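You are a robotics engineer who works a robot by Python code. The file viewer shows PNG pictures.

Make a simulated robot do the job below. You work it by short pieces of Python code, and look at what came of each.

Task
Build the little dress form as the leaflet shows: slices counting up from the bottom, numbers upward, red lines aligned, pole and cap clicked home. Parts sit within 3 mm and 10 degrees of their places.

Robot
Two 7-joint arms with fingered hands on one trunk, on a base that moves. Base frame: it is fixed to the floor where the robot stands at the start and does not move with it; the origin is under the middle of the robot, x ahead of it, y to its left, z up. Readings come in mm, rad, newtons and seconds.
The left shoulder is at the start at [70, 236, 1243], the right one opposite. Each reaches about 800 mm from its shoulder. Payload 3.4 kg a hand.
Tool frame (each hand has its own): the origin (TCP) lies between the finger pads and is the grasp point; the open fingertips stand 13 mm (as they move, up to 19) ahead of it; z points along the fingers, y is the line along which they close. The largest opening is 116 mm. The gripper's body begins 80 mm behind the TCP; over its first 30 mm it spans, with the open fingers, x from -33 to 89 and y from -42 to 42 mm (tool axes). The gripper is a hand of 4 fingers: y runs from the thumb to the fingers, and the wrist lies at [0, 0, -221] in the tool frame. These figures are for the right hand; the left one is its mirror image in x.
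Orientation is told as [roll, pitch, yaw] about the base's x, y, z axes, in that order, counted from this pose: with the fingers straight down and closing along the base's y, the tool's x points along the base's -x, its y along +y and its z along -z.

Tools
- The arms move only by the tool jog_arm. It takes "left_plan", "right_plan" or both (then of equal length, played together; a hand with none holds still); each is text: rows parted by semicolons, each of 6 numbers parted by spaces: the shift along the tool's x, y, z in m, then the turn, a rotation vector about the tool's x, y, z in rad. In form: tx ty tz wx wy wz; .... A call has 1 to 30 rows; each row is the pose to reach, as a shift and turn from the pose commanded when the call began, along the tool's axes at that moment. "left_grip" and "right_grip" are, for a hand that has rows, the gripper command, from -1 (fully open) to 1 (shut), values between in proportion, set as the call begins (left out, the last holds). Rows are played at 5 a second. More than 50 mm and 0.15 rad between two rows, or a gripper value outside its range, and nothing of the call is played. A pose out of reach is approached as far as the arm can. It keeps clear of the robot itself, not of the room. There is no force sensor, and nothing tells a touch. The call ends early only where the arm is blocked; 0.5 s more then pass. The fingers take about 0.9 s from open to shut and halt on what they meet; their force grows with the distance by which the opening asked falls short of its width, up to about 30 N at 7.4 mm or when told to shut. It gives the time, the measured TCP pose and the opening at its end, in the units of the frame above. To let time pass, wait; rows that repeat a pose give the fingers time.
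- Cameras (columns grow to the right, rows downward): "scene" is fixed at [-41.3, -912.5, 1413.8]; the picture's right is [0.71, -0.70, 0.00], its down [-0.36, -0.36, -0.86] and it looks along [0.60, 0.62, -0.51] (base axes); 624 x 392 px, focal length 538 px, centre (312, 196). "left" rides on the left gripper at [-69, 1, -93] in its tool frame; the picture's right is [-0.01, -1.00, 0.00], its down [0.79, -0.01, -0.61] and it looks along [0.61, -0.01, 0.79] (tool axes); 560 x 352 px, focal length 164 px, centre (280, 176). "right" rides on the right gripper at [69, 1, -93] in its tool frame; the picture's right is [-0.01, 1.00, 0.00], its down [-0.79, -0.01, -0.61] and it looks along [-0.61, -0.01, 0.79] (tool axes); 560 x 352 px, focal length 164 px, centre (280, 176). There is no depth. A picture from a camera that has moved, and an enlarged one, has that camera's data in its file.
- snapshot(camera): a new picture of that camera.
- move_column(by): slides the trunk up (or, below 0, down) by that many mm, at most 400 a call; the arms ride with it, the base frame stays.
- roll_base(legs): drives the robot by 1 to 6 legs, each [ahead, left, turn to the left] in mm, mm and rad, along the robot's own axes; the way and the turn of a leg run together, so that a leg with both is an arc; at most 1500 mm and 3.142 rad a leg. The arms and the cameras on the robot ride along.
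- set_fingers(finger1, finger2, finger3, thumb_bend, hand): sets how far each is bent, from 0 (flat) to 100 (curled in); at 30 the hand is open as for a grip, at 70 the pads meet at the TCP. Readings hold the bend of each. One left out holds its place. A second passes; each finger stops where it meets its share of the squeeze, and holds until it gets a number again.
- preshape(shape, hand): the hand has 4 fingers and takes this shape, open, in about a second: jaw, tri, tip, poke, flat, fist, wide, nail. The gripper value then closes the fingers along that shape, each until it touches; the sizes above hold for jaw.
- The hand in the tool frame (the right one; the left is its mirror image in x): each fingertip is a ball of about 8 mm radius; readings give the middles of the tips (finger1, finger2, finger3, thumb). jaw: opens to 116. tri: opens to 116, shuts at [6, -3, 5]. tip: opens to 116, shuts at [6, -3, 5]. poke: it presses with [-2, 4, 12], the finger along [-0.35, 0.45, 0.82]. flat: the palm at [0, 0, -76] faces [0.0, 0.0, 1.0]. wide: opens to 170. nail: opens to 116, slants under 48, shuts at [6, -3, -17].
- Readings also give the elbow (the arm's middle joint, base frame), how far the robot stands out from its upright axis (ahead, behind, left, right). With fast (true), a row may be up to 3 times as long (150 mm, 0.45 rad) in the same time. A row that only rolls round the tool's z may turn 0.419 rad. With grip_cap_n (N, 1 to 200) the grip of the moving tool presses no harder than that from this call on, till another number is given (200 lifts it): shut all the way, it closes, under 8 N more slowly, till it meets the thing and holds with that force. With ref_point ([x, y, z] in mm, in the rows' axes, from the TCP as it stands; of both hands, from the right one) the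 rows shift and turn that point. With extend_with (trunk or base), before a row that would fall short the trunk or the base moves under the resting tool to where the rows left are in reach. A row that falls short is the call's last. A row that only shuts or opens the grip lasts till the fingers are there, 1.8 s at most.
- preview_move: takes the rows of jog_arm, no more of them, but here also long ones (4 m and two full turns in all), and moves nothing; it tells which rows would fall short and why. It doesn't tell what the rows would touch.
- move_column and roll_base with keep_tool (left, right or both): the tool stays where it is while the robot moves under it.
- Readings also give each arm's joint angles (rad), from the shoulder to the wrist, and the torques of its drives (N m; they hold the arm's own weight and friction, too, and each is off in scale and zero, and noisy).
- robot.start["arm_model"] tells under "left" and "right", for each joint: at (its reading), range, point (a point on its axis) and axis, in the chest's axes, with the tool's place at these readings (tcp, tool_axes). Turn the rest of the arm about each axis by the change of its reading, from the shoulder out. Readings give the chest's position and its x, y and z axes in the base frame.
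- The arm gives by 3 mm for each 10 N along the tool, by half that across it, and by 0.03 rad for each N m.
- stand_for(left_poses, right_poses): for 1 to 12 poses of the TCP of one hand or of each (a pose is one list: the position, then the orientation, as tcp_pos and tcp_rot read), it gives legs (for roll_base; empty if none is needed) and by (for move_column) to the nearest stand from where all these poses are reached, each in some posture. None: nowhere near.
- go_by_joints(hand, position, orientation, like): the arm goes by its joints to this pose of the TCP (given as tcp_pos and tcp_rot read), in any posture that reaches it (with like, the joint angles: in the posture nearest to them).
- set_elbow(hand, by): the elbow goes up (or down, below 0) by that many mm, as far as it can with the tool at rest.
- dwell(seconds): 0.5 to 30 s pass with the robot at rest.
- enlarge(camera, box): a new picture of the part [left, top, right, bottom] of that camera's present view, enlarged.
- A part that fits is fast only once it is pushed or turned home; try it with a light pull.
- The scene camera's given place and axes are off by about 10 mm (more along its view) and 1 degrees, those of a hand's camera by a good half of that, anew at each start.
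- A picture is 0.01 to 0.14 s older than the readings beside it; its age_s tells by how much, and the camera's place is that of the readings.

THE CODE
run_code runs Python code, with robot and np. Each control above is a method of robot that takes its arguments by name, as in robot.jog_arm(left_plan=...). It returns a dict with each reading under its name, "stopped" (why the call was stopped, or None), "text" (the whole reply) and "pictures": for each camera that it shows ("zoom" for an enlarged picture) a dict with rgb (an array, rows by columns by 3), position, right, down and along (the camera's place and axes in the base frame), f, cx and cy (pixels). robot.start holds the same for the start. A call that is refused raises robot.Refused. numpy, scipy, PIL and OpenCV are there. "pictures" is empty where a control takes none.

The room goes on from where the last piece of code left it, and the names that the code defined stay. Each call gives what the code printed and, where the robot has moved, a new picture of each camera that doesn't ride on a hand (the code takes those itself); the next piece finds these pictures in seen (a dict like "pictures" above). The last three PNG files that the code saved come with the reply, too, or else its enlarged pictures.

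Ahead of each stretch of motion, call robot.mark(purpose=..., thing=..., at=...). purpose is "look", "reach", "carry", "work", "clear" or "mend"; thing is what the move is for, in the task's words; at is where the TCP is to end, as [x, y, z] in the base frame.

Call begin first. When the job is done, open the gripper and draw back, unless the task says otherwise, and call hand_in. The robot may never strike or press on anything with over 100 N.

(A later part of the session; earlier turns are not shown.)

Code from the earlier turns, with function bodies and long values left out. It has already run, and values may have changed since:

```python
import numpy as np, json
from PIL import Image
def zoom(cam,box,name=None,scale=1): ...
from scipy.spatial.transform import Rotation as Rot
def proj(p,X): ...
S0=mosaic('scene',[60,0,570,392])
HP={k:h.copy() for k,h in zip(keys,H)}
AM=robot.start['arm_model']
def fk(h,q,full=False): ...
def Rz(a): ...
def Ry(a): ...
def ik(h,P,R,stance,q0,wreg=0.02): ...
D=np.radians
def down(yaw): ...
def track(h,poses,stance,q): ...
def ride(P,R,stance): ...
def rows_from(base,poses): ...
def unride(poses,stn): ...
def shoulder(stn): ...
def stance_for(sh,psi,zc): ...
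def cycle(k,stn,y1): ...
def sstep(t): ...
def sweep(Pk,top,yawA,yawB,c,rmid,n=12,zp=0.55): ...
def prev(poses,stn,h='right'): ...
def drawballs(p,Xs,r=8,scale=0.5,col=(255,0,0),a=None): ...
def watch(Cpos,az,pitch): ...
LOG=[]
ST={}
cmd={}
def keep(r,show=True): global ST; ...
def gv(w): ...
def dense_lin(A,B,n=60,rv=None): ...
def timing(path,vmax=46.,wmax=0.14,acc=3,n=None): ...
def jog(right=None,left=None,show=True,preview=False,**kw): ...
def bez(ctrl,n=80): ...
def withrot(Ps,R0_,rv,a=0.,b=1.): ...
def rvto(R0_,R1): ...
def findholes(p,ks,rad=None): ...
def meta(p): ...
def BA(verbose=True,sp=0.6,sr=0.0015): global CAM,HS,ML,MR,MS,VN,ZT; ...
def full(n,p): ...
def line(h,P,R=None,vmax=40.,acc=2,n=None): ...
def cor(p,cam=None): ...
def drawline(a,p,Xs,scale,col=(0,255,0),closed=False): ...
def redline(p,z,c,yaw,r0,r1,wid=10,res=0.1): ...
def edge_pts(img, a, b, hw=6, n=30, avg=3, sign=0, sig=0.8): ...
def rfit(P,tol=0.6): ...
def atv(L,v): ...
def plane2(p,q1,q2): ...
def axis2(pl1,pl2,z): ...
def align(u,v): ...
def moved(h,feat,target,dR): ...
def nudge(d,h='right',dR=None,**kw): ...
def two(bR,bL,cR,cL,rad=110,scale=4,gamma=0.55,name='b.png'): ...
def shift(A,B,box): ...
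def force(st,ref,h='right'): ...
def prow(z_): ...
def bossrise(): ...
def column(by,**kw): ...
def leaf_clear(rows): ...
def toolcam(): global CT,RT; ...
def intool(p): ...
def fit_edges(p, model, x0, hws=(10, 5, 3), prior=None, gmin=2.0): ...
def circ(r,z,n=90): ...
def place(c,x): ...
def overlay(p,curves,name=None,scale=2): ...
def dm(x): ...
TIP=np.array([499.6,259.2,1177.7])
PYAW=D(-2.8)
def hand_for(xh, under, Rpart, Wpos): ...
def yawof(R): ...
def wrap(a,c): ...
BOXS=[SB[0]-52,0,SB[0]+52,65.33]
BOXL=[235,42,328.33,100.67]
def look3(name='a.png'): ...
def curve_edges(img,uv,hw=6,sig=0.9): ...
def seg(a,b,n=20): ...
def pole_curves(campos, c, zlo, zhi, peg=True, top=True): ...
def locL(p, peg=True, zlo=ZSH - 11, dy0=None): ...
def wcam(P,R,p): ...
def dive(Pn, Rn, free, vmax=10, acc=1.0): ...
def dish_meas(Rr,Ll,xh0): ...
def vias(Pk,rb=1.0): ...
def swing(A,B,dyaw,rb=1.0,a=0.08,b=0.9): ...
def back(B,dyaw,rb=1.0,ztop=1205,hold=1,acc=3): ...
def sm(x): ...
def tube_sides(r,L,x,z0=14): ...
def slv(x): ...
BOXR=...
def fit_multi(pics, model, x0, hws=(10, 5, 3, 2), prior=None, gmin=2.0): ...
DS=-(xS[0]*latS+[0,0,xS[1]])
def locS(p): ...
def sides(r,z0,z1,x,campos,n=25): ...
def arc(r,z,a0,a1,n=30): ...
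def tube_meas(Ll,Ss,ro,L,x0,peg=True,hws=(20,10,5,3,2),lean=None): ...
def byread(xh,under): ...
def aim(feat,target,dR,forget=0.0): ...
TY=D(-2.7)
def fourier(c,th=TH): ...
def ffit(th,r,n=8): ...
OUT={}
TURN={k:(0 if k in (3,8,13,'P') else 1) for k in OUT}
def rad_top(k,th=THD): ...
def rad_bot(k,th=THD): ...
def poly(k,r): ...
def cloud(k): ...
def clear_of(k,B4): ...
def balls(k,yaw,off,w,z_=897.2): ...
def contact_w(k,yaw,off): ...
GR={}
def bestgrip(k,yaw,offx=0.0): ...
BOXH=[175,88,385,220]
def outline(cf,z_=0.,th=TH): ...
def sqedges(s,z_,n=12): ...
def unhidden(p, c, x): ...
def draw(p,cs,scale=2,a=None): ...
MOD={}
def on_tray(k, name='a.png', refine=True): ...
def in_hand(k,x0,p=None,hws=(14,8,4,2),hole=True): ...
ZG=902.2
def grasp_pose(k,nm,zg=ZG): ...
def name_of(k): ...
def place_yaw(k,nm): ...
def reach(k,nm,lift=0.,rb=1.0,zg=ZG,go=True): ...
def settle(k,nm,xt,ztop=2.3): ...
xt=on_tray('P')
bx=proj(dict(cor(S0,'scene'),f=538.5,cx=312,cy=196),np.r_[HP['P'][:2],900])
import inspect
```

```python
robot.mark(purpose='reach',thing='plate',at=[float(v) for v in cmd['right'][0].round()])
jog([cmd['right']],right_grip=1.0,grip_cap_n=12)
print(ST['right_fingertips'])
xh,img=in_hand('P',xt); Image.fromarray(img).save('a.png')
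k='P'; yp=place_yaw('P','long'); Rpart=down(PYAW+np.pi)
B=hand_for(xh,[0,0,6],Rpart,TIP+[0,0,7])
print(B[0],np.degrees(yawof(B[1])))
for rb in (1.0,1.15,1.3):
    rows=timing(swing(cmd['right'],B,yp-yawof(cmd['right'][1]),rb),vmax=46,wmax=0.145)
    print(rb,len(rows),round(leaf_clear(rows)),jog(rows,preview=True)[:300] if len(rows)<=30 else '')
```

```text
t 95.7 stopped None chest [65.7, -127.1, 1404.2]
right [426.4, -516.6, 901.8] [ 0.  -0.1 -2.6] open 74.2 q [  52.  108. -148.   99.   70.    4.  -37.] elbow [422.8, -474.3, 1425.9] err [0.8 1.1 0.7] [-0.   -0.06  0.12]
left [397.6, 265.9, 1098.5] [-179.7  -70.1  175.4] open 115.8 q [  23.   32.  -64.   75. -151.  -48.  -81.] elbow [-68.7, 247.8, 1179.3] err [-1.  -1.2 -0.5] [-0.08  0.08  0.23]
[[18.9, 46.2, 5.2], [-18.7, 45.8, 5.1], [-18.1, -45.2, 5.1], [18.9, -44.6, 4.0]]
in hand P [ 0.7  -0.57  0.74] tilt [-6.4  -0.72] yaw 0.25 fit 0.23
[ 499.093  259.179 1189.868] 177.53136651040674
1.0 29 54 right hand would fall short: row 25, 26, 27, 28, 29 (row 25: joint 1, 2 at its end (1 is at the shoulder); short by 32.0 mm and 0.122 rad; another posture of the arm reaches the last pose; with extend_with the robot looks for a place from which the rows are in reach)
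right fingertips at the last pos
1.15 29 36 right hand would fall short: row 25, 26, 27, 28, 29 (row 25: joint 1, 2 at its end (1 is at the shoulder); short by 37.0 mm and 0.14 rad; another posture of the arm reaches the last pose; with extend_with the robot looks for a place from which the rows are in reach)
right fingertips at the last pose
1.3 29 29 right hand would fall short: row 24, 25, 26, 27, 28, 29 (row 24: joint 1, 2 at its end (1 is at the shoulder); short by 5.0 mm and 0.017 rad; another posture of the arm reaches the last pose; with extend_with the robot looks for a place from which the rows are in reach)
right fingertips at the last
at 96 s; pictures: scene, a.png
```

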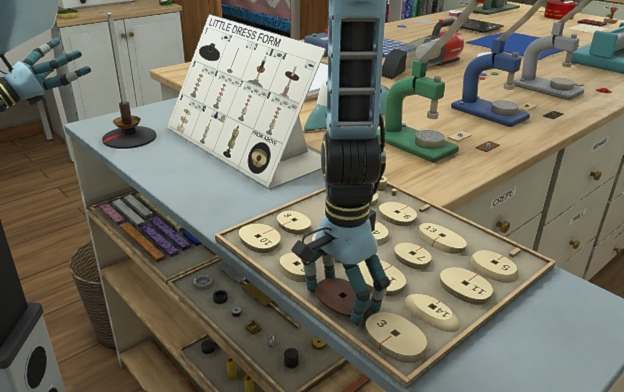

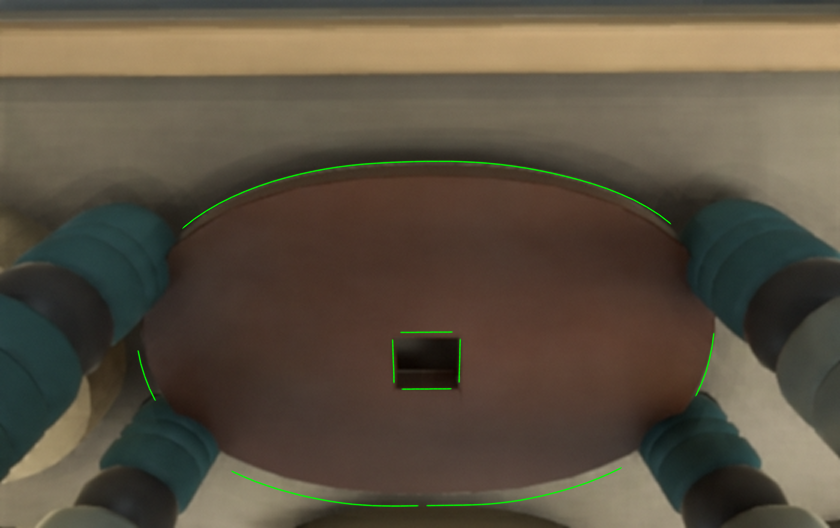

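```python
am=robot.start['arm_model']['right']
print([np.degrees(j['range']).round() for j in am['joints']] if 'joints' in am else am.keys())
for s,c in LOG[-8:]: print(s.get('clock'),np.degrees(s['right_joint angles']).round(),s['right_tcp_pos'],np.degrees(s['right_tcp_rot']).round(),s['right_elbow'],s['chest position'])
y0=yawof(cmd['right'][1])
for dy in (0,-180,180):
  for rb in (0.8,1.0,1.2):
    B=(TIP+[0,0,12],down(PYAW+D(dy)))
    rows=timing(swing(cmd['right'],B,PYAW+D(dy)-y0,rb),n=24,acc=0.01)+[(np.r_[TIP[:2],1110],B[1])]
    print(dy,rb,round(leaf_clear(rows)),jog(rows,preview=True).split('right fingertips')[0][:260])
```

```text
dict_keys(['at', 'range', 'point', 'axis', 'slides', 'tcp', 'tool_axes'])
80.8 [ 91.   1. -85.  47. -94.  96.  37.] [481.8, 272.1, 1209.5] [  1.   2. 145.] [457.3, -28.6, 1406.8] [66.2, -123.5, 1400.3]
82.1 [ 91.   0. -85.  45. -94.  96.  36.] [482.8, 275.1, 1202.6] [  1.   2. 145.] [450.7, -23.9, 1408.6] [66.1, -123.6, 1400.3]
83.3 [ 88.   0. -86.  46. -95.  93.  36.] [480.7, 276.1, 1175.7] [  1.   2. 145.] [452.5, -26.5, 1392.9] [65.9, -123.5, 1400.3]
84.7 [ 82.  -1. -89.  44. -98.  87.  36.] [479.7, 275.3, 1112.5] [  1.   2. 145.] [444.6, -25.7, 1360.4] [66.2, -123.6, 1400.3]
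85.9 [ 82.  -1. -89.  44. -98.  87.  36.] [480.1, 275.0, 1112.4] [  1.   2. 145.] [444.6, -25.7, 1360.4] [66.6, -123.8, 1400.3]
92.3 [  59.  118. -146.  103.  -77.    6.  102.] [427.6, -514.9, 917.0] [ 0.  0. -2.] [382.4, -491.0, 1440.5] [64.8, -128.0, 1403.3]
94.7 [  52.  108. -148.   99.   70.    4.  -37.] [426.6, -516.4, 901.3] [ 0.  0. -2.] [419.9, -476.5, 1423.2] [65.8, -127.1, 1404.3]
95.7 [  52.  108. -148.   99.   70.    4.  -37.] [426.4, -516.6, 901.8] [ 0. -0. -3.] [422.8, -474.3, 1425.9] [65.7, -127.1, 1404.2]
0 0.8 116 right hand would fall short: row 7, 18, 19, 20, 21, 22, 23, 24, 25 (row 7: joint 2 at its end (1 is at the shoulder); short by 28.0 mm and 0.0 rad; another posture of the arm reaches the last pose; with extend_with the robot looks for a place from which the ro
0 1.0 62 right hand would fall short: row 19, 20, 21, 22, 23, 24, 25 (row 19: joint 2, 7 at its end (1 is at the shoulder); short by 9.0 mm and 0.0 rad; another posture of the arm reaches the last pose; with extend_with the robot looks for a place from which the rows a
0 1.2 35 right hand would fall short: row 20, 21, 22, 23, 24, 25 (row 20: joint 2, 7 at its end (1 is at the shoulder); short by 20.0 mm and 0.0 rad; another posture of the arm reaches the last pose; with extend_with the robot looks for a place from which the rows are 
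-180 0.8 113 right hand would fall short: row 7, 9, 10, 11, 12, 13, 14, 15, 16, 17, 18, 19, 20, 21, 22, 23, 24, 25 (row 7: joint 2 at its end (1 is at the shoulder); short by 35.0 mm and 0.122 rad; another posture of the arm reaches the last pose; with extend_with the robo
-180 1.0 52 right hand would fall short: row 10, 11, 12, 13, 14, 15, 16, 17, 18, 19, 20, 21, 22, 23, 24, 25 (row 10: joint 2, 7 at its end (1 is at the shoulder); short by 28.0 mm and 0.087 rad; another posture of the arm reaches the last pose; with extend_with the robot 
-180 1.2 36 right hand would fall short: row 11, 12, 13, 14, 15, 16, 17, 18, 19, 20, 21, 22, 23, 24, 25 (row 11: joint 2, 7 at its end (1 is at the shoulder); short by 28.0 mm and 0.087 rad; another posture of the arm reaches the last pose; with extend_with the robot look
180 0.8 113 right hand would fall short: row 7 (row 7: joint 2 at its end (1 is at the shoulder); short by 35.0 mm and 0.122 rad; another posture of the arm reaches the last pose; with extend_with the robot looks for a place from which the rows are in reach)

180 1.0 54 right hand would fall short: row 21, 22, 23, 24, 25 (row 21: joint 1, 2 at its end (1 is at the shoulder); short by 7.0 mm and 0.017 rad; another posture of the arm reaches the last pose; with extend_with the robot looks for a place from which the rows are in 
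180 1.2 37 right hand would fall short: row 21, 22, 23, 24, 25 (row 21: joint 1, 2 at its end (1 is at the shoulder); short by 15.0 mm and 0.052 rad; another posture of the arm reaches the last pose; with extend_with the robot looks for a place from which the rows are in
at 96 s; pictures: scene
```

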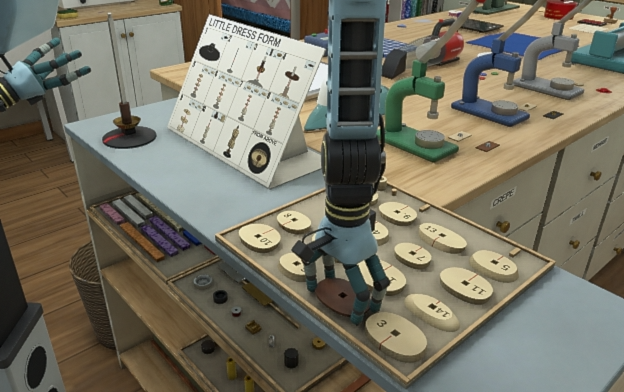

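```python
print(np.degrees(np.array(am['range'])).round().tolist())
def swing2(A,B,dyaw,vs,a=0.08,b=0.9,up=(55,130)):
    Pk,Tp=A[0],B[0]
    Ps=bez([Pk,Pk+[0,0,up[0]],Pk+[0,0,up[1]]]+vs+[Tp+[10,-25,42],Tp+[0,0,20],Tp],200)
    s=np.r_[0,np.cumsum(np.linalg.norm(np.diff(Ps,axis=0),axis=1))]; s/=s[-1]
    tilt=rvto(Rz(dyaw)@A[1],B[1]); u=np.clip((s-a)/(b-a),0,1)
    return [(p,Rot.from_rotvec(tilt*t).as_matrix()@Rz(dyaw*t)@A[1]) for p,t in zip(Ps,u)]
B=(TIP+[0,0,12],down(PYAW+np.pi))
for v1 in ([600,-400,1120],[640,-360,1120],[620,-340,1100],[590,-340,1160]):
  for v2 in ([560,-50,1250],[600,-50,1250]):
    rows=timing(swing2(cmd['right'],B,np.pi,[v1,v2],up=(40,80)),vmax=47,wmax=0.146)
    t=jog(rows+([(np.r_[TIP[:2],1110],B[1])] if len(rows)<30 else []),preview=True).split('right fingertips')[0][:200] if len(rows)<=30 else '-'
    print(v1,v2,len(rows),round(leaf_clear(rows)),t.strip())
```

```text
[[-66.0, 170.0], [-23.0, 147.0], [-147.0, 147.0], [2.0, 144.0], [-164.0, 164.0], [-115.0, 115.0], [-172.0, 172.0]]
[600, -400, 1120] [560, -50, 1250] 28 94 right hand would fall short: row 24, 25, 26, 27, 28, 29 (row 24: joint 1, 2 at its end (1 is at the shoulder); short by 21.0 mm and 0.07 rad; another posture of the arm reaches the last pose; with ext
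[600, -400, 1120] [600, -50, 1250] 28 79 right hand would fall short: row 24, 25, 26, 27, 28, 29 (row 24: joint 1, 2 at its end (1 is at the shoulder); short by 24.0 mm and 0.087 rad; another posture of the arm reaches the last pose; with ex
[640, -360, 1120] [560, -50, 1250] 28 71 right hand would fall short: row 24, 25, 26, 27, 28, 29 (row 24: joint 1, 2 at its end (1 is at the shoulder); short by 20.0 mm and 0.07 rad; another posture of the arm reaches the last pose; with ext
[640, -360, 1120] [600, -50, 1250] 28 58 right hand would fall short: row 24, 25, 26, 27, 28, 29 (row 24: joint 1, 2 at its end (1 is at the shoulder); short by 23.0 mm and 0.087 rad; another posture of the arm reaches the last pose; with ex
[620, -340, 1100] [560, -50, 1250] 28 72 right hand would fall short: row 24, 25, 26, 27, 28, 29 (row 24: joint 1, 2 at its end (1 is at the shoulder); short by 21.0 mm and 0.07 rad; another posture of the arm reaches the last pose; with ext
[620, -340, 1100] [600, -50, 1250] 28 59 right hand would fall short: row 24, 25, 26, 27, 28, 29 (row 24: joint 1, 2 at its end (1 is at the shoulder); short by 24.0 mm and 0.087 rad; another posture of the arm reaches the last pose; with ex
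[590, -340, 1160] [560, -50, 1250] 28 102 right hand would fall short: row 24, 25, 26, 27, 28, 29 (row 24: joint 1, 2 at its end (1 is at the shoulder); short by 21.0 mm and 0.07 rad; another posture of the arm reaches the last pose; with ext
[590, -340, 1160] [600, -50, 1250] 28 89 right hand would fall short: row 24, 25, 26, 27, 28, 29 (row 24: joint 1, 2 at its end (1 is at the shoulder); short by 23.0 mm and 0.087 rad; another posture of the arm reaches the last pose; with ex
at 96 s; pictures: scene
```

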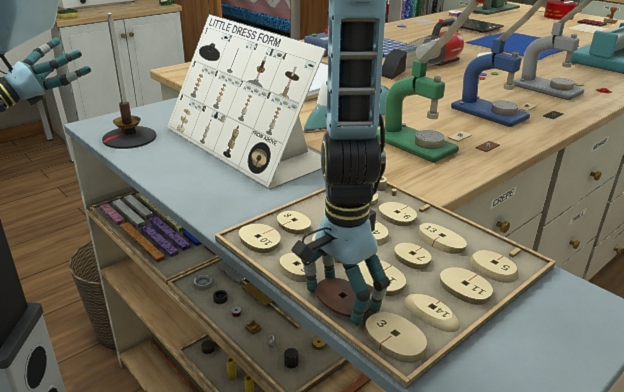

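```python
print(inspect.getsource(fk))
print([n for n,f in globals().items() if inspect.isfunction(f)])
print(np.round(am['point'],1).tolist(), np.round(am['axis'],2).tolist(), am['slides'])
print(jog(timing(swing(cmd['right'],B,np.pi,0.8),n=24,acc=0.01),preview=True))
```

```text
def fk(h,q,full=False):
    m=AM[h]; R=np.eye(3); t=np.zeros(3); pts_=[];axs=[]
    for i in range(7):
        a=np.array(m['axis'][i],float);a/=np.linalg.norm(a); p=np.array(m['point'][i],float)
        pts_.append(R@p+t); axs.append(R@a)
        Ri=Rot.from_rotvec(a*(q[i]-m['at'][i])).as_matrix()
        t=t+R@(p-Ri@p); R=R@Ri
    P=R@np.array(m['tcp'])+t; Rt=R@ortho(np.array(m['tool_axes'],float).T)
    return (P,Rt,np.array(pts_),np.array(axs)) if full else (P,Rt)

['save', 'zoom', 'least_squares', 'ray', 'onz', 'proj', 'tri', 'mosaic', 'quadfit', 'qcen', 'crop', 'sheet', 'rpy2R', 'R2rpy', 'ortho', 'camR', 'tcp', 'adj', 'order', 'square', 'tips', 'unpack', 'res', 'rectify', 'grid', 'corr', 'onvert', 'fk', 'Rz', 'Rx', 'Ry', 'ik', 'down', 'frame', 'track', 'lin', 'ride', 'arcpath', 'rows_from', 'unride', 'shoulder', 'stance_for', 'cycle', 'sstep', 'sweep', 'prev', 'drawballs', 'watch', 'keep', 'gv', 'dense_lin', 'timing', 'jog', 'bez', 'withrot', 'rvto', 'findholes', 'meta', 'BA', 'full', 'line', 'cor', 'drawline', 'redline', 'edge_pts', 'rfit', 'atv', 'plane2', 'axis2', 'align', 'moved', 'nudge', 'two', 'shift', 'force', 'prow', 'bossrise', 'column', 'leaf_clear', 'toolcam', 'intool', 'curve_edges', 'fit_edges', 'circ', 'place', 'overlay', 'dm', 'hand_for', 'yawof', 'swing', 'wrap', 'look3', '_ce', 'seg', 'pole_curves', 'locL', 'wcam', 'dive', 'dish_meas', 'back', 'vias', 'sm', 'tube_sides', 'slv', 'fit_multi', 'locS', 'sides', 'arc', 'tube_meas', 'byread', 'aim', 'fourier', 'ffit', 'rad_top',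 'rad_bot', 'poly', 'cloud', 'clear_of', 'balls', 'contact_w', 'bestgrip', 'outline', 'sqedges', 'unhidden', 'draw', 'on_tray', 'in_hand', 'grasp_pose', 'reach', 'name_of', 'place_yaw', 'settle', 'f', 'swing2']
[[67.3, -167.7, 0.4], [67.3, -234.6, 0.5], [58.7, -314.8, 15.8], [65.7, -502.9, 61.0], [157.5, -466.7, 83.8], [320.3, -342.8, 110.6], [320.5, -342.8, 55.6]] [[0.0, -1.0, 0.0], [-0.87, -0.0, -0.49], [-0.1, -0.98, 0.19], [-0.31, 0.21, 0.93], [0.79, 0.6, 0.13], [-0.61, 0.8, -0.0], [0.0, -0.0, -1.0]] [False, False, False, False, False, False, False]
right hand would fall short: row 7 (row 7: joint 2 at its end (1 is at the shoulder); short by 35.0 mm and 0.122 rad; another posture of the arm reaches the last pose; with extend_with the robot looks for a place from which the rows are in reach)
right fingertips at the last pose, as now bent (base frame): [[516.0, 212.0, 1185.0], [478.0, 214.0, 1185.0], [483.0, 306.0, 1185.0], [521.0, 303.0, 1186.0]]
at 96 s; pictures: scene
```

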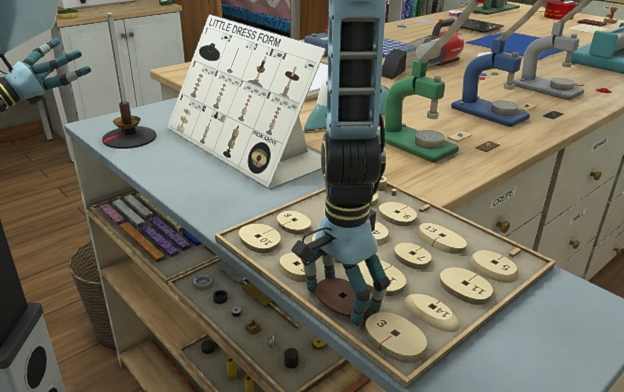

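```python
def stance():
    Cx=np.array(ST['chest axes'],float).T; c=ST['chest position']; return (c[0],c[1],np.arctan2(Cx[1,0],Cx[0,0]),c[2])
def selfmotion(P,R,q0,n=40,step=0.08):
    rg=np.array(AM['right']['range']); out=[]
    for sg in (-1,1):
        q,e,el=ik('right',P,R,stance(),q0); prevn=None; o=[]
        for i in range(n):
            Pp,Rt,pt,ax=fk('right',q,True); J=np.vstack([np.array([np.cross(ax[j],(Pp-pt[j])/1000) for j in range(7)]).T,ax.T])
            nv=np.linalg.svd(J)[2][-1]
            if prevn is None: nv*=sg*np.sign(nv[0])
            elif nv@prevn<0: nv=-nv
            prevn=nv; q,e,el=ik('right',P,R,stance(),q+step*nv)
            if e>1: break
            o.append((q,el))
        out+= o[::-1] if sg<0 else o
    return out
q=np.array(ST['right_joint angles'])
for qq,el in selfmotion(*cmd['right'],q,60,0.15)[::5]: print(np.degrees(qq).round(),el.round())
print()
rows=timing(swing(cmd['right'],B,np.pi,1.0),n=24,acc=0.01)
for (qq,e,el),(P,R) in zip(track('right',rows,stance(),q),rows): print(P.round(),round(np.degrees(yawof(R))),np.degrees(qq).round(),round(e,1),el.round())
```

```text
[-66. 100. -49.  99.  99.  26. -44.] [ 499. -410. 1398.]
[-66. 100. -49.  99.  99.  26. -44.] [ 499. -410. 1398.]
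[-66. 100. -49.  99.  99.  26. -44.] [ 499. -410. 1398.]
[-66. 100. -49.  99.  99.  26. -44.] [ 499. -410. 1398.]
[-66. 100. -49.  99.  99.  26. -44.] [ 499. -410. 1398.]
[-66. 100. -49.  99.  99.  26. -44.] [ 499. -410. 1398.]
[-66. 100. -49.  99.  99.  26. -44.] [ 499. -410. 1398.]
[-66. 100. -49.  99.  99.  26. -44.] [ 499. -410. 1398.]
[-66. 100. -49.  99.  99.  26. -44.] [ 499. -410. 1398.]
[-43.  98. -68.  99.  96.  22. -45.] [ 489. -422. 1405.]
[-12.  97. -97.  99.  94.  18. -46.] [ 477. -435. 1411.]
[  20.   99. -125.   99.   90.   14.  -47.] [ 462. -448. 1417.]
[  50.  106. -147.   99.   77.    6.  -42.] [ 432. -471. 1424.]
[  50.  106. -147.   99.   77.    6.  -42.] [ 432. -471. 1424.]
[  50.  106. -147.   99.   77.    6.  -42.] [ 432. -471. 1424.]
[  50.  106. -147.   99.   77.    6.  -42.] [ 432. -471. 1424.]
[  50.  106. -147.   99.   77.    6.  -42.] [ 432. -471. 1424.]
[  50.  106. -147.   99.   77.    6.  -42.] [ 432. -471. 1424.]
[  50.  106. -147.   99.   77.    6.  -42.] [ 432. -471. 1424.]
[  50.  106. -147.   99.   77.    6.  -42.] [ 432. -471. 1424.]
[  50.  106. -147.   99.   77.    6.  -42.] [ 432. -471. 1424.]
[  50.  106. -147.   99.   77.    6.  -42.] [ 432. -471. 1424.]
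[  50.  106. -147.   99.   77.    6.  -42.] [ 432. -471. 1424.]
[  50.  106. -147.   99.   77.    6.  -42.] [ 432. -471. 1424.]

[ 427. -517.  952.] -3 [  29.  114. -127.  108.   61.    6.  -27.] 0.0 [ 427. -464. 1474.]
[ 438. -508.  997.] 1 [  12.  120. -112.  115.   54.    9.  -19.] 0.0 [ 436. -440. 1516.]
[ 459. -491. 1029.] 9 [   0.  126. -101.  119.   46.   11.  -15.] 0.0 [ 446. -412. 1545.]
[ 485. -471. 1054.] 18 [ -8. 132. -91. 122.  40.  14. -12.] 0.0 [ 456. -380. 1566.]
[ 512. -447. 1076.] 27 [-15. 138. -82. 123.  35.  17.  -9.] 0.0 [ 462. -349. 1582.]
[ 538. -422. 1096.] 36 [-15. 143. -76. 123.  21.  19.   1.] 0.0 [ 457. -330. 1597.]
[ 563. -394. 1114.] 45 [-16. 147. -70. 123.  12.  21.   7.] 0.0 [ 452. -313. 1608.]
[ 586. -363. 1132.] 54 [ -9. 147. -64. 122. -14.  25.  26.] 0.0 [ 434. -329. 1616.]
[ 604. -330. 1149.] 63 [ -5. 147. -57. 121. -25.  31.  33.] 0.0 [ 427. -334. 1619.]
[ 618. -294. 1166.] 71 [ -5. 147. -50. 119. -30.  35.  34.] 0.0 [ 426. -333. 1620.]
[ 627. -256. 1181.] 80 [ -5. 147. -42. 118. -33.  39.  34.] 0.0 [ 427. -328. 1621.]
[ 630. -217. 1194.] 89 [ -6. 147. -34. 117. -35.  43.  33.] 0.0 [ 431. -321. 1622.]
[ 630. -177. 1206.] 98 [ -9. 147. -26. 116. -36.  46.  31.] 0.0 [ 436. -311. 1621.]
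[ 626. -136. 1217.] 107 [-12. 147. -17. 114. -37.  49.  29.] 0.0 [ 443. -299. 1620.]
[ 620.  -96. 1225.] 116 [-15. 147.  -9. 112. -38.  52.  27.] 0.0 [ 451. -285. 1616.]
[ 611.  -56. 1231.] 124 [-20. 147.   0. 109. -39.  55.  25.] 0.0 [ 461. -269. 1611.]
[ 601.  -15. 1236.] 133 [-26. 147.  10. 106. -41.  58.  22.] 0.0 [ 473. -252. 1601.]
[ 589.   25. 1238.] 142 [-33. 147.  20. 101. -45.  61.  20.] 0.0 [ 486. -232. 1588.]
[ 575.   64. 1239.] 151 [-41. 147.  32.  96. -50.  66.  18.] 0.0 [ 501. -211. 1568.]
[ 561.  104. 1238.] 160 [-52. 147.  47.  90. -58.  72.  16.] 0.0 [ 516. -188. 1536.]
[ 547.  143. 1235.] 169 [-66. 147.  65.  85. -69.  80.  13.] 5.0 [ 530. -167. 1493.]
[ 531.  182. 1231.] 177 [-66. 147.  66.  88. -70.  74.   8.] 31.4 [ 530. -167. 1494.]
[ 512.  228. 1222.] 177 [-66. 147.  65.  91. -71.  66.  11.] 64.1 [ 530. -167. 1493.]
[ 500.  259. 1190.] 177 [-66. 147.  61.  95. -72.  56.  13.] 91.1 [ 531. -168. 1491.]
at 96 s; pictures: none, as the robot has not moved
```

```python
def pv(rows): 
    t=jog(rows,preview=True).split('right fingertips')[0].strip(); return 'OK' if 'every row' in t else t[28:150]
for up,vs in [((25,45),[[560,-500,960],[680,-350,1040],[620,-80,1240]]),
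              ((25,45),[[540,-480,960],[620,-330,1020],[580,-80,1200]]),
              ((25,45),[[500,-450,960],[540,-300,980],[500,-80,1080],[480,120,1220]]),
              ((25,45),[[520,-450,950],[520,-250,960],[490,0,1020],[480,150,1220]]),
              ((25,45),[[600,-520,960],[720,-380,1060],[660,-100,1260]]),
              ((55,130),[[550,-340,1160],[560,-50,1250]]),
              ((55,130),[[570,-340,1160],[560,-50,1250]])]:
  for a,b in ((0.08,0.9),):
    rows=timing(swing2(cmd['right'],B,np.pi,vs,a,b,up=up),vmax=47,wmax=0.146)
    print(vs,len(rows),round(leaf_clear(rows)),pv(rows) if len(rows)<=30 else 'n='+pv(rows[len(rows)-30:]))
```

```text
[[560, -500, 960], [680, -350, 1040], [620, -80, 1240]] 28 20  row 24, 25, 26, 27, 28 (row 24: joint 1, 2 at its end (1 is at the shoulder); short by 21.0 mm and 0.07 rad; another post
[[540, -480, 960], [620, -330, 1020], [580, -80, 1200]] 28 35  row 24, 25, 26, 27, 28 (row 24: joint 1, 2 at its end (1 is at the shoulder); short by 21.0 mm and 0.07 rad; another post
[[500, -450, 960], [540, -300, 980], [500, -80, 1080], [480, 120, 1220]] 28 68  row 27, 28 (row 27: joint 7 at its end (1 is at the shoulder); short by 28.0 mm and 0.0 rad; another posture of the arm r
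[[520, -450, 950], [520, -250, 960], [490, 0, 1020], [480, 150, 1220]] 28 55  row 27, 28 (row 27: joint 7 at its end (1 is at the shoulder); short by 29.0 mm and 0.0 rad; another posture of the arm r
[[600, -520, 960], [720, -380, 1060], [660, -100, 1260]] 29 10  row 25, 26, 27, 28, 29 (row 25: joint 1, 2 at its end (1 is at the shoulder); short by 24.0 mm and 0.087 rad; another pos
[[550, -340, 1160], [560, -50, 1250]] 28 124  row 8 (row 8: joint 2 at its end (1 is at the shoulder); short by 17.0 mm and 0.07 rad; another posture of the arm reache
[[570, -340, 1160], [560, -50, 1250]] 28 114  row 8 (row 8: joint 2 at its end (1 is at the shoulder); short by 10.0 mm and 0.035 rad; another posture of the arm reach
at 96 s; pictures: scene
```

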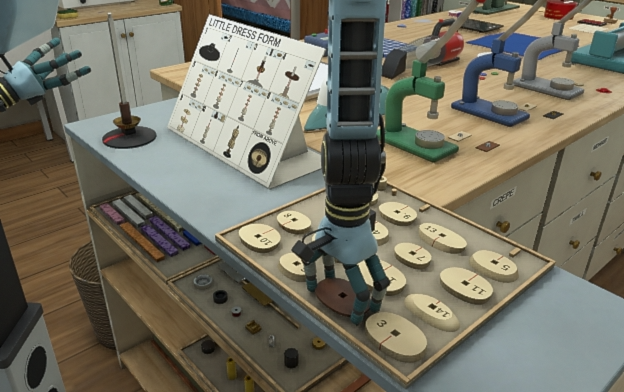

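```python
import time
rng=np.random.default_rng(1); res_=[]; t0=time.time()
for i in range(70):
    up=(rng.uniform(25,55),); up=(up[0],up[0]*rng.uniform(1.6,2.4))
    vs=[[rng.uniform(500,620),rng.uniform(-480,-380),rng.uniform(980,1100)],[rng.uniform(520,620),rng.uniform(-300,-200),rng.uniform(1020,1180)],[rng.uniform(500,580),rng.uniform(-50,50),rng.uniform(1150,1250)]]
    rows=timing(swing2(cmd['right'],B,np.pi,vs,0.06,0.9,up=up),vmax=47,wmax=0.146)
    lc=leaf_clear(rows)
    if len(rows)>30 or lc<40: continue
    t=pv(rows); res_.append((t,up,vs,lc))
    print(np.round(up),np.round(vs).tolist(),len(rows),round(lc),t[:70])
    if time.time()-t0>100: break
```

```text
row 24, 25, 26, 27, 28 (row 24: joint 1, 2 at its end (1 is at the sh
[33. 75.] [[573.0, -399.0, 1056.0], [556.0, -224.0, 1024.0], [536.0, -13.0, 1198.0]] 28 59  row 24, 25, 26, 27, 28 (row 24: joint 1, 2 at its end (1 is at the sh
[29. 51.] [[567.0, -441.0, 1075.0], [581.0, -214.0, 1137.0], [548.0, -21.0, 1228.0]] 28 77  row 24, 25, 26, 27, 28 (row 24: joint 1, 2 at its end (1 is at the sh
[33. 54.] [[616.0, -426.0, 1073.0], [573.0, -239.0, 1025.0], [515.0, 17.0, 1207.0]] 28 48  row 24, 25, 26, 27, 28 (row 24: joint 1, 2 at its end (1 is at the sh
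[30. 70.] [[519.0, -429.0, 997.0], [592.0, -272.0, 1041.0], [504.0, -33.0, 1169.0]] 28 59  row 24, 25, 26, 27, 28 (row 24: joint 1, 2 at its end (1 is at the sh
[41. 81.] [[615.0, -385.0, 1076.0], [587.0, -215.0, 1170.0], [502.0, -38.0, 1186.0]] 28 75  row 24, 25, 26, 27, 28 (row 24: joint 1, 2 at its end (1 is at the sh
[28. 58.] [[531.0, -454.0, 1015.0], [530.0, -226.0, 1124.0], [549.0, -47.0, 1193.0]] 28 104  row 24, 25, 26, 27, 28 (row 24: joint 1, 2 at its end (1 is at the sh
[46. 79.] [[546.0, -478.0, 990.0], [542.0, -259.0, 1094.0], [571.0, -18.0, 1152.0]] 28 79  row 24, 25, 26, 27, 28 (row 24: joint 1, 2 at its end (1 is at the sh
[50. 82.] [[511.0, -384.0, 1070.0], [554.0, -287.0, 1082.0], [527.0, 37.0, 1192.0]] 28 89  row 24, 25, 26, 27, 28 (row 24: joint 1, 2 at its end (1 is at the sh
[27. 64.] [[575.0, -468.0, 994.0], [567.0, -291.0, 1121.0], [549.0, -47.0, 1231.0]] 28 90  row 24, 25, 26, 27, 28 (row 24: joint 1, 2 at its end (1 is at the sh
[ 49. 113.] [[580.0, -411.0, 1000.0], [522.0, -293.0, 1174.0], [552.0, 45.0, 1185.0]] 28 119  row 24, 25, 26, 27, 28 (row 24: joint 1, 2 at its end (1 is at the sh
[48. 79.] [[520.0, -452.0, 1046.0], [576.0, -250.0, 1088.0], [546.0, 47.0, 1196.0]] 28 70  row 24, 25, 26, 27, 28 (row 24: joint 1, 2 at its end (1 is at the sh
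[50. 82.] [[546.0, -424.0, 1054.0], [545.0, -260.0, 1172.0], [552.0, 8.0, 1157.0]] 28 107  row 24, 25, 26, 27, 28 (row 24: joint 1, 2 at its end (1 is at the sh
[27. 47.] [[517.0, -382.0, 980.0], [557.0, -294.0, 1122.0], [504.0, -43.0, 1158.0]] 28 101  row 27, 28 (row 27: joint 7 at its end (1 is at the shoulder); short 
[44. 77.] [[529.0, -431.0, 1043.0], [568.0, -246.0, 1054.0], [562.0, -22.0, 1241.0]] 28 67  row 24, 25, 26, 27, 28 (row 24: joint 1, 2 at its end (1 is at the sh
[40. 75.] [[521.0, -431.0, 1025.0], [582.0, -250.0, 1026.0], [567.0, -45.0, 1233.0]] 28 52  row 24, 25, 26, 27, 28 (row 24: joint 1, 2 at its end (1 is at the sh
[ 49. 116.] [[580.0, -464.0, 1033.0], [564.0, -237.0, 1081.0], [554.0, -30.0, 1185.0]] 28 67  row 24, 25, 26, 27, 28 (row 24: joint 1, 2 at its end (1 is at the sh
[41. 80.] [[515.0, -383.0, 1063.0], [603.0, -264.0, 1171.0], [565.0, 48.0, 1170.0]] 28 76  row 24, 25, 26, 27, 28 (row 24: joint 1, 2 at its end (1 is at the sh
[39. 75.] [[574.0, -455.0, 992.0], [568.0, -236.0, 1081.0], [579.0, -9.0, 1180.0]] 28 56  row 24, 25, 26, 27, 28 (row 24: joint 1, 2 at its end (1 is at the sh
[49. 98.] [[533.0, -451.0, 1094.0], [616.0, -235.0, 1065.0], [557.0, -28.0, 1182.0]] 28 43  row 24, 25, 26, 27, 28 (row 24: joint 1, 2 at its end (1 is at the sh
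[41. 79.] [[542.0, -383.0, 1000.0], [581.0, -296.0, 1035.0], [517.0, 49.0, 1223.0]] 28 61  row 24, 25, 26, 27, 28 (row 24: joint 1, 2 at its end (1 is at the sh
[51. 84.] [[582.0, -436.0, 1030.0], [591.0, -269.0, 1102.0], [521.0, -11.0, 1203.0]] 28 68  row 24, 25, 26, 27, 28 (row 24: joint 1, 2 at its end (1 is at the sh
[30. 54.] [[550.0, -433.0, 1076.0], [584.0, -244.0, 1159.0], [516.0, -40.0, 1189.0]] 28 91  row 24, 25, 26, 27, 28 (row 24: joint 1, 2 at its end (1 is at the sh
[29. 60.] [[569.0, -467.0, 1066.0], [576.0, -258.0, 1167.0], [568.0, -28.0, 1167.0]] 28 88  row 24, 25, 26, 27, 28 (row 24: joint 1, 2 at its end (1 is at the sh
[34. 80.] [[532.0, -409.0, 1096.0], [596.0, -229.0, 1136.0], [564.0, -23.0, 1213.0]] 28 73  row 24, 25, 26, 27, 28 (row 24: joint 1, 2 at its end (1 is at the sh
[ 49. 113.] [[609.0, -390.0, 992.0], [558.0, -254.0, 1163.0], [534.0, -24.0, 1152.0]] 28 87  row 24, 25, 26, 27, 28 (row 24: joint 1, 2 at its end (1 is at the sh
[34. 75.] [[502.0, -464.0, 1017.0], [573.0, -264.0, 1161.0], [517.0, 6.0, 1228.0]] 28 105  row 24, 25, 26, 27, 28 (row 24: joint 1, 2 at its end (1 is at the sh
[ 53. 122.] [[516.0, -401.0, 1061.0], [562.0, -297.0, 1047.0], [560.0, -42.0, 1181.0]] 28 68  row 24, 25, 26, 27, 28 (row 24: joint 1, 2 at its end (1 is at the sh
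[33. 72.] [[543.0, -471.0, 1024.0], [553.0, -228.0, 1071.0], [555.0, 4.0, 1239.0]] 28 76  row 24, 25, 26, 27, 28 (row 24: joint 1, 2 at its end (1 is at the sh
[47. 91.] [[558.0, -433.0, 1085.0], [534.0, -258.0, 1106.0], [535.0, 10.0, 1200.0]] 28 102  row 24, 25, 26, 27, 28 (row 24: joint 1, 2 at its end (1 is at the sh
[37. 80.] [[540.0, -419.0, 1067.0], [533.0, -267.0, 1171.0], [577.0, 49.0, 1154.0]] 28 99  row 24, 25, 26, 27, 28 (row 24: joint 1, 2 at its end (1 is at the sh
[ 50. 117.] [[608.0, -409.0, 1061.0], [592.0, -243.0, 1146.0], [540.0, -27.0, 1159.0]] 28 69  row 24, 25, 26, 27, 28 (row 24: joint 1, 2 at its end (1 is at the sh
[ 52. 115.] [[521.0, -398.0, 1016.0], [584.0, -264.0, 1054.0], [514.0, -43.0, 1157.0]] 28 62  row 24, 25, 26, 27, 28 (row 24: joint 1, 2 at its end (1 is at the sh
[27. 45.] [[600.0, -428.0, 995.0], [572.0, -246.0, 1099.0], [517.0, -7.0, 1237.0]] 28 73  row 24, 25, 26, 27, 28 (row 24: joint 1, 2 at its end (1 is at the sh
[37. 73.] [[612.0, -457.0, 1067.0], [568.0, -221.0, 1078.0], [543.0, -13.0, 1237.0]] 28 63  row 24, 25, 26, 27, 28 (row 24: joint 1, 2 at its end (1 is at the sh
[ 52. 110.] [[618.0, -407.0, 1080.0], [609.0, -273.0, 1178.0], [531.0, -0.0, 1168.0]] 28 75  row 24, 25, 26, 27, 28 (row 24: joint 1, 2 at its end (1 is at the sh
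[50. 93.] [[583.0, -458.0, 1022.0], [558.0, -276.0, 1026.0], [562.0, 45.0, 1173.0]] 28 52  row 24, 25, 26, 27, 28 (row 24: joint 1, 2 at its end (1 is at the sh
[30. 56.] [[510.0, -415.0, 1024.0], [576.0, -209.0, 1158.0], [574.0, 44.0, 1209.0]] 28 85  row 24, 25, 26, 27, 28 (row 24: joint 1, 2 at its end (1 is at the sh
[40. 65.] [[512.0, -428.0, 1083.0], [563.0, -300.0, 1054.0], [561.0, -34.0, 1170.0]] 28 68  row 24, 25, 26, 27, 28 (row 24: joint 1, 2 at its end (1 is at the sh
[34. 70.] [[600.0, -458.0, 1052.0], [573.0, -256.0, 1113.0], [565.0, -28.0, 1200.0]] 28 72  row 24, 25, 26, 27, 28 (row 24: joint 1, 2 at its end (1 is at the sh
[28. 56.] [[595.0, -380.0, 1037.0], [550.0, -242.0, 1079.0], [509.0, 2.0, 1230.0]] 28 78  row 24, 25, 26, 27, 28 (row 24: joint 1, 2 at its end (1 is at the sh
[ 52. 123.] [[544.0, -455.0, 993.0], [564.0, -219.0, 1058.0], [568.0, 21.0, 1170.0]] 28 54  row 24, 25, 26, 27, 28 (row 24: joint 1, 2 at its end (1 is at the sh
[44. 99.] [[612.0, -464.0, 1079.0], [598.0, -276.0, 1067.0], [577.0, -14.0, 1179.0]] 28 47  row 24, 25, 26, 27, 28 (row 24: joint 1, 2 at its end (1 is at the sh
[47. 80.] [[558.0, -444.0, 1045.0], [580.0, -236.0, 1089.0], [571.0, 34.0, 1243.0]] 28 61  row 24, 25, 26, 27, 28 (row 24: joint 1, 2 at its end (1 is at the sh
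[38. 84.] [[552.0, -452.0, 1058.0], [615.0, -220.0, 1066.0], [518.0, 27.0, 1221.0]] 28 41  row 24, 25, 26, 27, 28 (row 24: joint 1, 2 at its end (1 is at the sh
[51. 87.] [[603.0, -437.0, 1013.0], [554.0, -201.0, 1173.0], [507.0, -18.0, 1222.0]] 28 91  row 24, 25, 26, 27, 28 (row 24: joint 1, 2 at its end (1 is at the sh
[26. 42.] [[505.0, -393.0, 1020.0], [552.0, -221.0, 1071.0], [559.0, -13.0, 1180.0]] 27 72  row 25, 26, 27 (row 25: joint 7 at its end (1 is at the shoulder); sh
[37. 64.] [[509.0, -393.0, 1084.0], [566.0, -231.0, 1158.0], [531.0, 21.0, 1225.0]] 28 104  row 24, 25, 26, 27, 28 (row 24: joint 1, 2 at its end (1 is at the sh
[27. 47.] [[590.0, -409.0, 1002.0], [603.0, -220.0, 1073.0], [527.0, -39.0, 1195.0]] 28 41  row 24, 25, 26, 27, 28 (row 24: joint 1, 2 at its end (1 is at the sh
[44. 99.] [[548.0, -435.0, 1091.0], [527.0, -284.0, 1176.0], [573.0, -35.0, 1247.0]] 28 127  row 24, 25, 26, 27, 28 (row 24: joint 1, 2 at its end (1 is at the sh
at 96 s; pictures: scene
```

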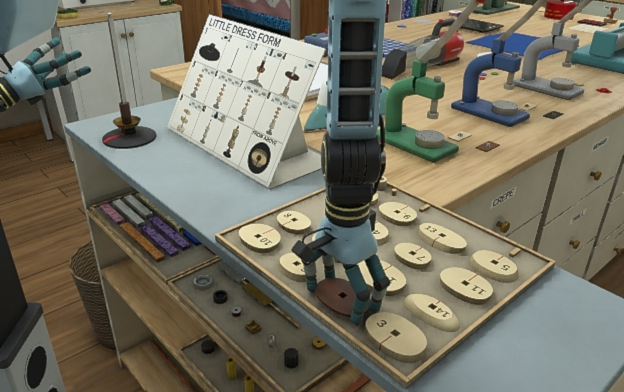

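```python
def in_hand(k,x0,p=None,hws=(4,3,2),hw0=(14,8,4),show=True):
    p=intool(zoom('right',BOXH) if p is None else p); x0=np.array(x0,float); sq=sqedges(10.75,0)
    d,_=fit_edges(p,lambda d:[place(c,x0+np.r_[d,0,0,0,0]) for c in sq],[0,0],hw0); x1=x0+np.r_[d,0,0,0,0]
    cs=unhidden(p,outline(MOD[k]),x1)+sq
    x,e=fit_edges(p,lambda y:[place(c,y) for c in cs],x1,hws,prior=lambda y:np.r_[(y[3:5]-x0[3:5])/0.02]); Rp=Rot.from_rotvec(x[3:]).as_matrix()
    if show: print('in hand',k,x[:3].round(2),'tilt',np.degrees(Rp[:2,2]).round(2),'yaw',np.degrees(np.arctan2(Rp[1,0],Rp[0,0])).round(2),'fit',round(e,2))
    return x,draw(p,[place(c,x) for c in cs],1.5)
xh,img=in_hand('P',xt); Image.fromarray(img).save('a.png')
def pole_clear(rows,rad=66,below=16):
    # smallest gap between the hand's lower disc and the pole, leaving out the last vertical bit
    best=1e9
    P=np.array([p for p,_ in rows]); P=np.vstack([np.linspace(a,b,8) for a,b in zip(P[:-1],P[1:])])
    for p in P:
        d=np.linalg.norm(p[:2]-TIP[:2])
        if d<12: continue
        best=min(best,np.hypot(max(0,d-rad),max(0,p[2]-below-TIP[2])))
    return best
B=hand_for(xh,[0,0,6],down(PYAW),TIP+[0,0,7]); print(B[0],np.degrees(yawof(B[1])))
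for up,vs in [((25,45),[[500,-450,960],[540,-300,980],[500,-80,1100],[485,110,1230]]),((27,47),[[517,-382,980],[550,-280,1080],[504,-43,1200]]),((26,42),[[505,-393,1000],[540,-221,1071],[530,20,1220]])]:
    rows=timing(swing2(cmd['right'],B,0.,vs,up=up),vmax=47,wmax=0.146)
    print(len(rows),round(leaf_clear(rows)),round(pole_clear(rows)),pv(rows+[(np.r_[TIP[:2],1110],B[1])]))
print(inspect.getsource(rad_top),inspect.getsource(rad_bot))
```

```text
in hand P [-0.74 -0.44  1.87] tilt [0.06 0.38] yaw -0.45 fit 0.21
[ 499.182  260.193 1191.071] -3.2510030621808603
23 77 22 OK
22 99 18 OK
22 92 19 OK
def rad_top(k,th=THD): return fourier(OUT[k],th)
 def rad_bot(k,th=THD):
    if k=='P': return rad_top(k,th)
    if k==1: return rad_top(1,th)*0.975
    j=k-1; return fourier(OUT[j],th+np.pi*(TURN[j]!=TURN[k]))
at 96 s; pictures: scene, a.png
```

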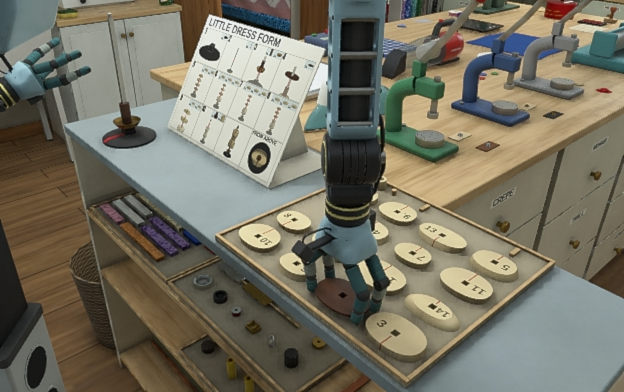

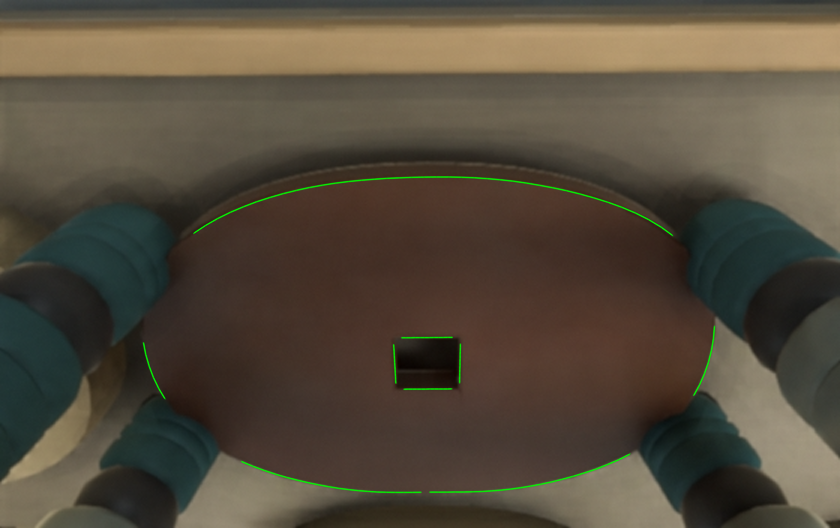

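```python
rows=timing(swing2(cmd['right'],B,0.,[[500,-450,960],[540,-300,980],[500,-80,1100],[485,110,1240]],up=(25,45)),vmax=47,wmax=0.146)
print(len(rows),pole_clear(rows),pv(rows))
robot.mark(purpose='carry',thing='plate',at=[500.,259.,1110.])
jog(rows)
BOXL2=[210,35,350,123]
Rr=zoom('right',BOXH); Ll=zoom('left',BOXL); L2=zoom('left',BOXL2); Ss=zoom('scene',BOXS)
xh,img=in_hand('P',xh,Rr); Image.fromarray(img).save('a.png')
W,Rw=byread(xh,[0,0,6]); print('by readings',(W-TIP).round(2),np.degrees(rvto(down(PYAW),Rw)).round(2))
Image.fromarray(np.vstack([np.hstack([L2['rgb'],Ll['rgb']]),np.pad(Ss['rgb'],((0,0),(0,1120-624),(0,0)))])).resize((1680,1116),Image.BICUBIC).save('b.png')
```

```text
23 22.758236750296646 OK
t 101.9 stopped None chest [66.6, -123.3, 1397.6]
right [497.7, 258.8, 1190.5] [-0.2 -0.1 -3.2] open 74.2 q [ 86.   7. -78.  53.  80. -97.   5.] elbow [479.2, -44.4, 1384.3] err [-1.5 -1.4 -0.6] [ 0.15 -0.    0.1 ]
left [396.2, 268.2, 1098.0] [-179.6  -70.   175. ] open 115.8 q [  23.   33.  -63.   77. -150.  -47.  -81.] elbow [-73.8, 251.5, 1174.1] err [-2.4  1.1 -1. ] [-0.15 -0.03  0.05]
in hand P [-0.88 -0.1   2.59] tilt [-0.35  0.54] yaw -0.65 fit 0.3
by readings [-0.98 -0.53  4.21] [ 0.29 -0.43  0.3 ]
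at 102 s; pictures: scene, a.png, b.png
```

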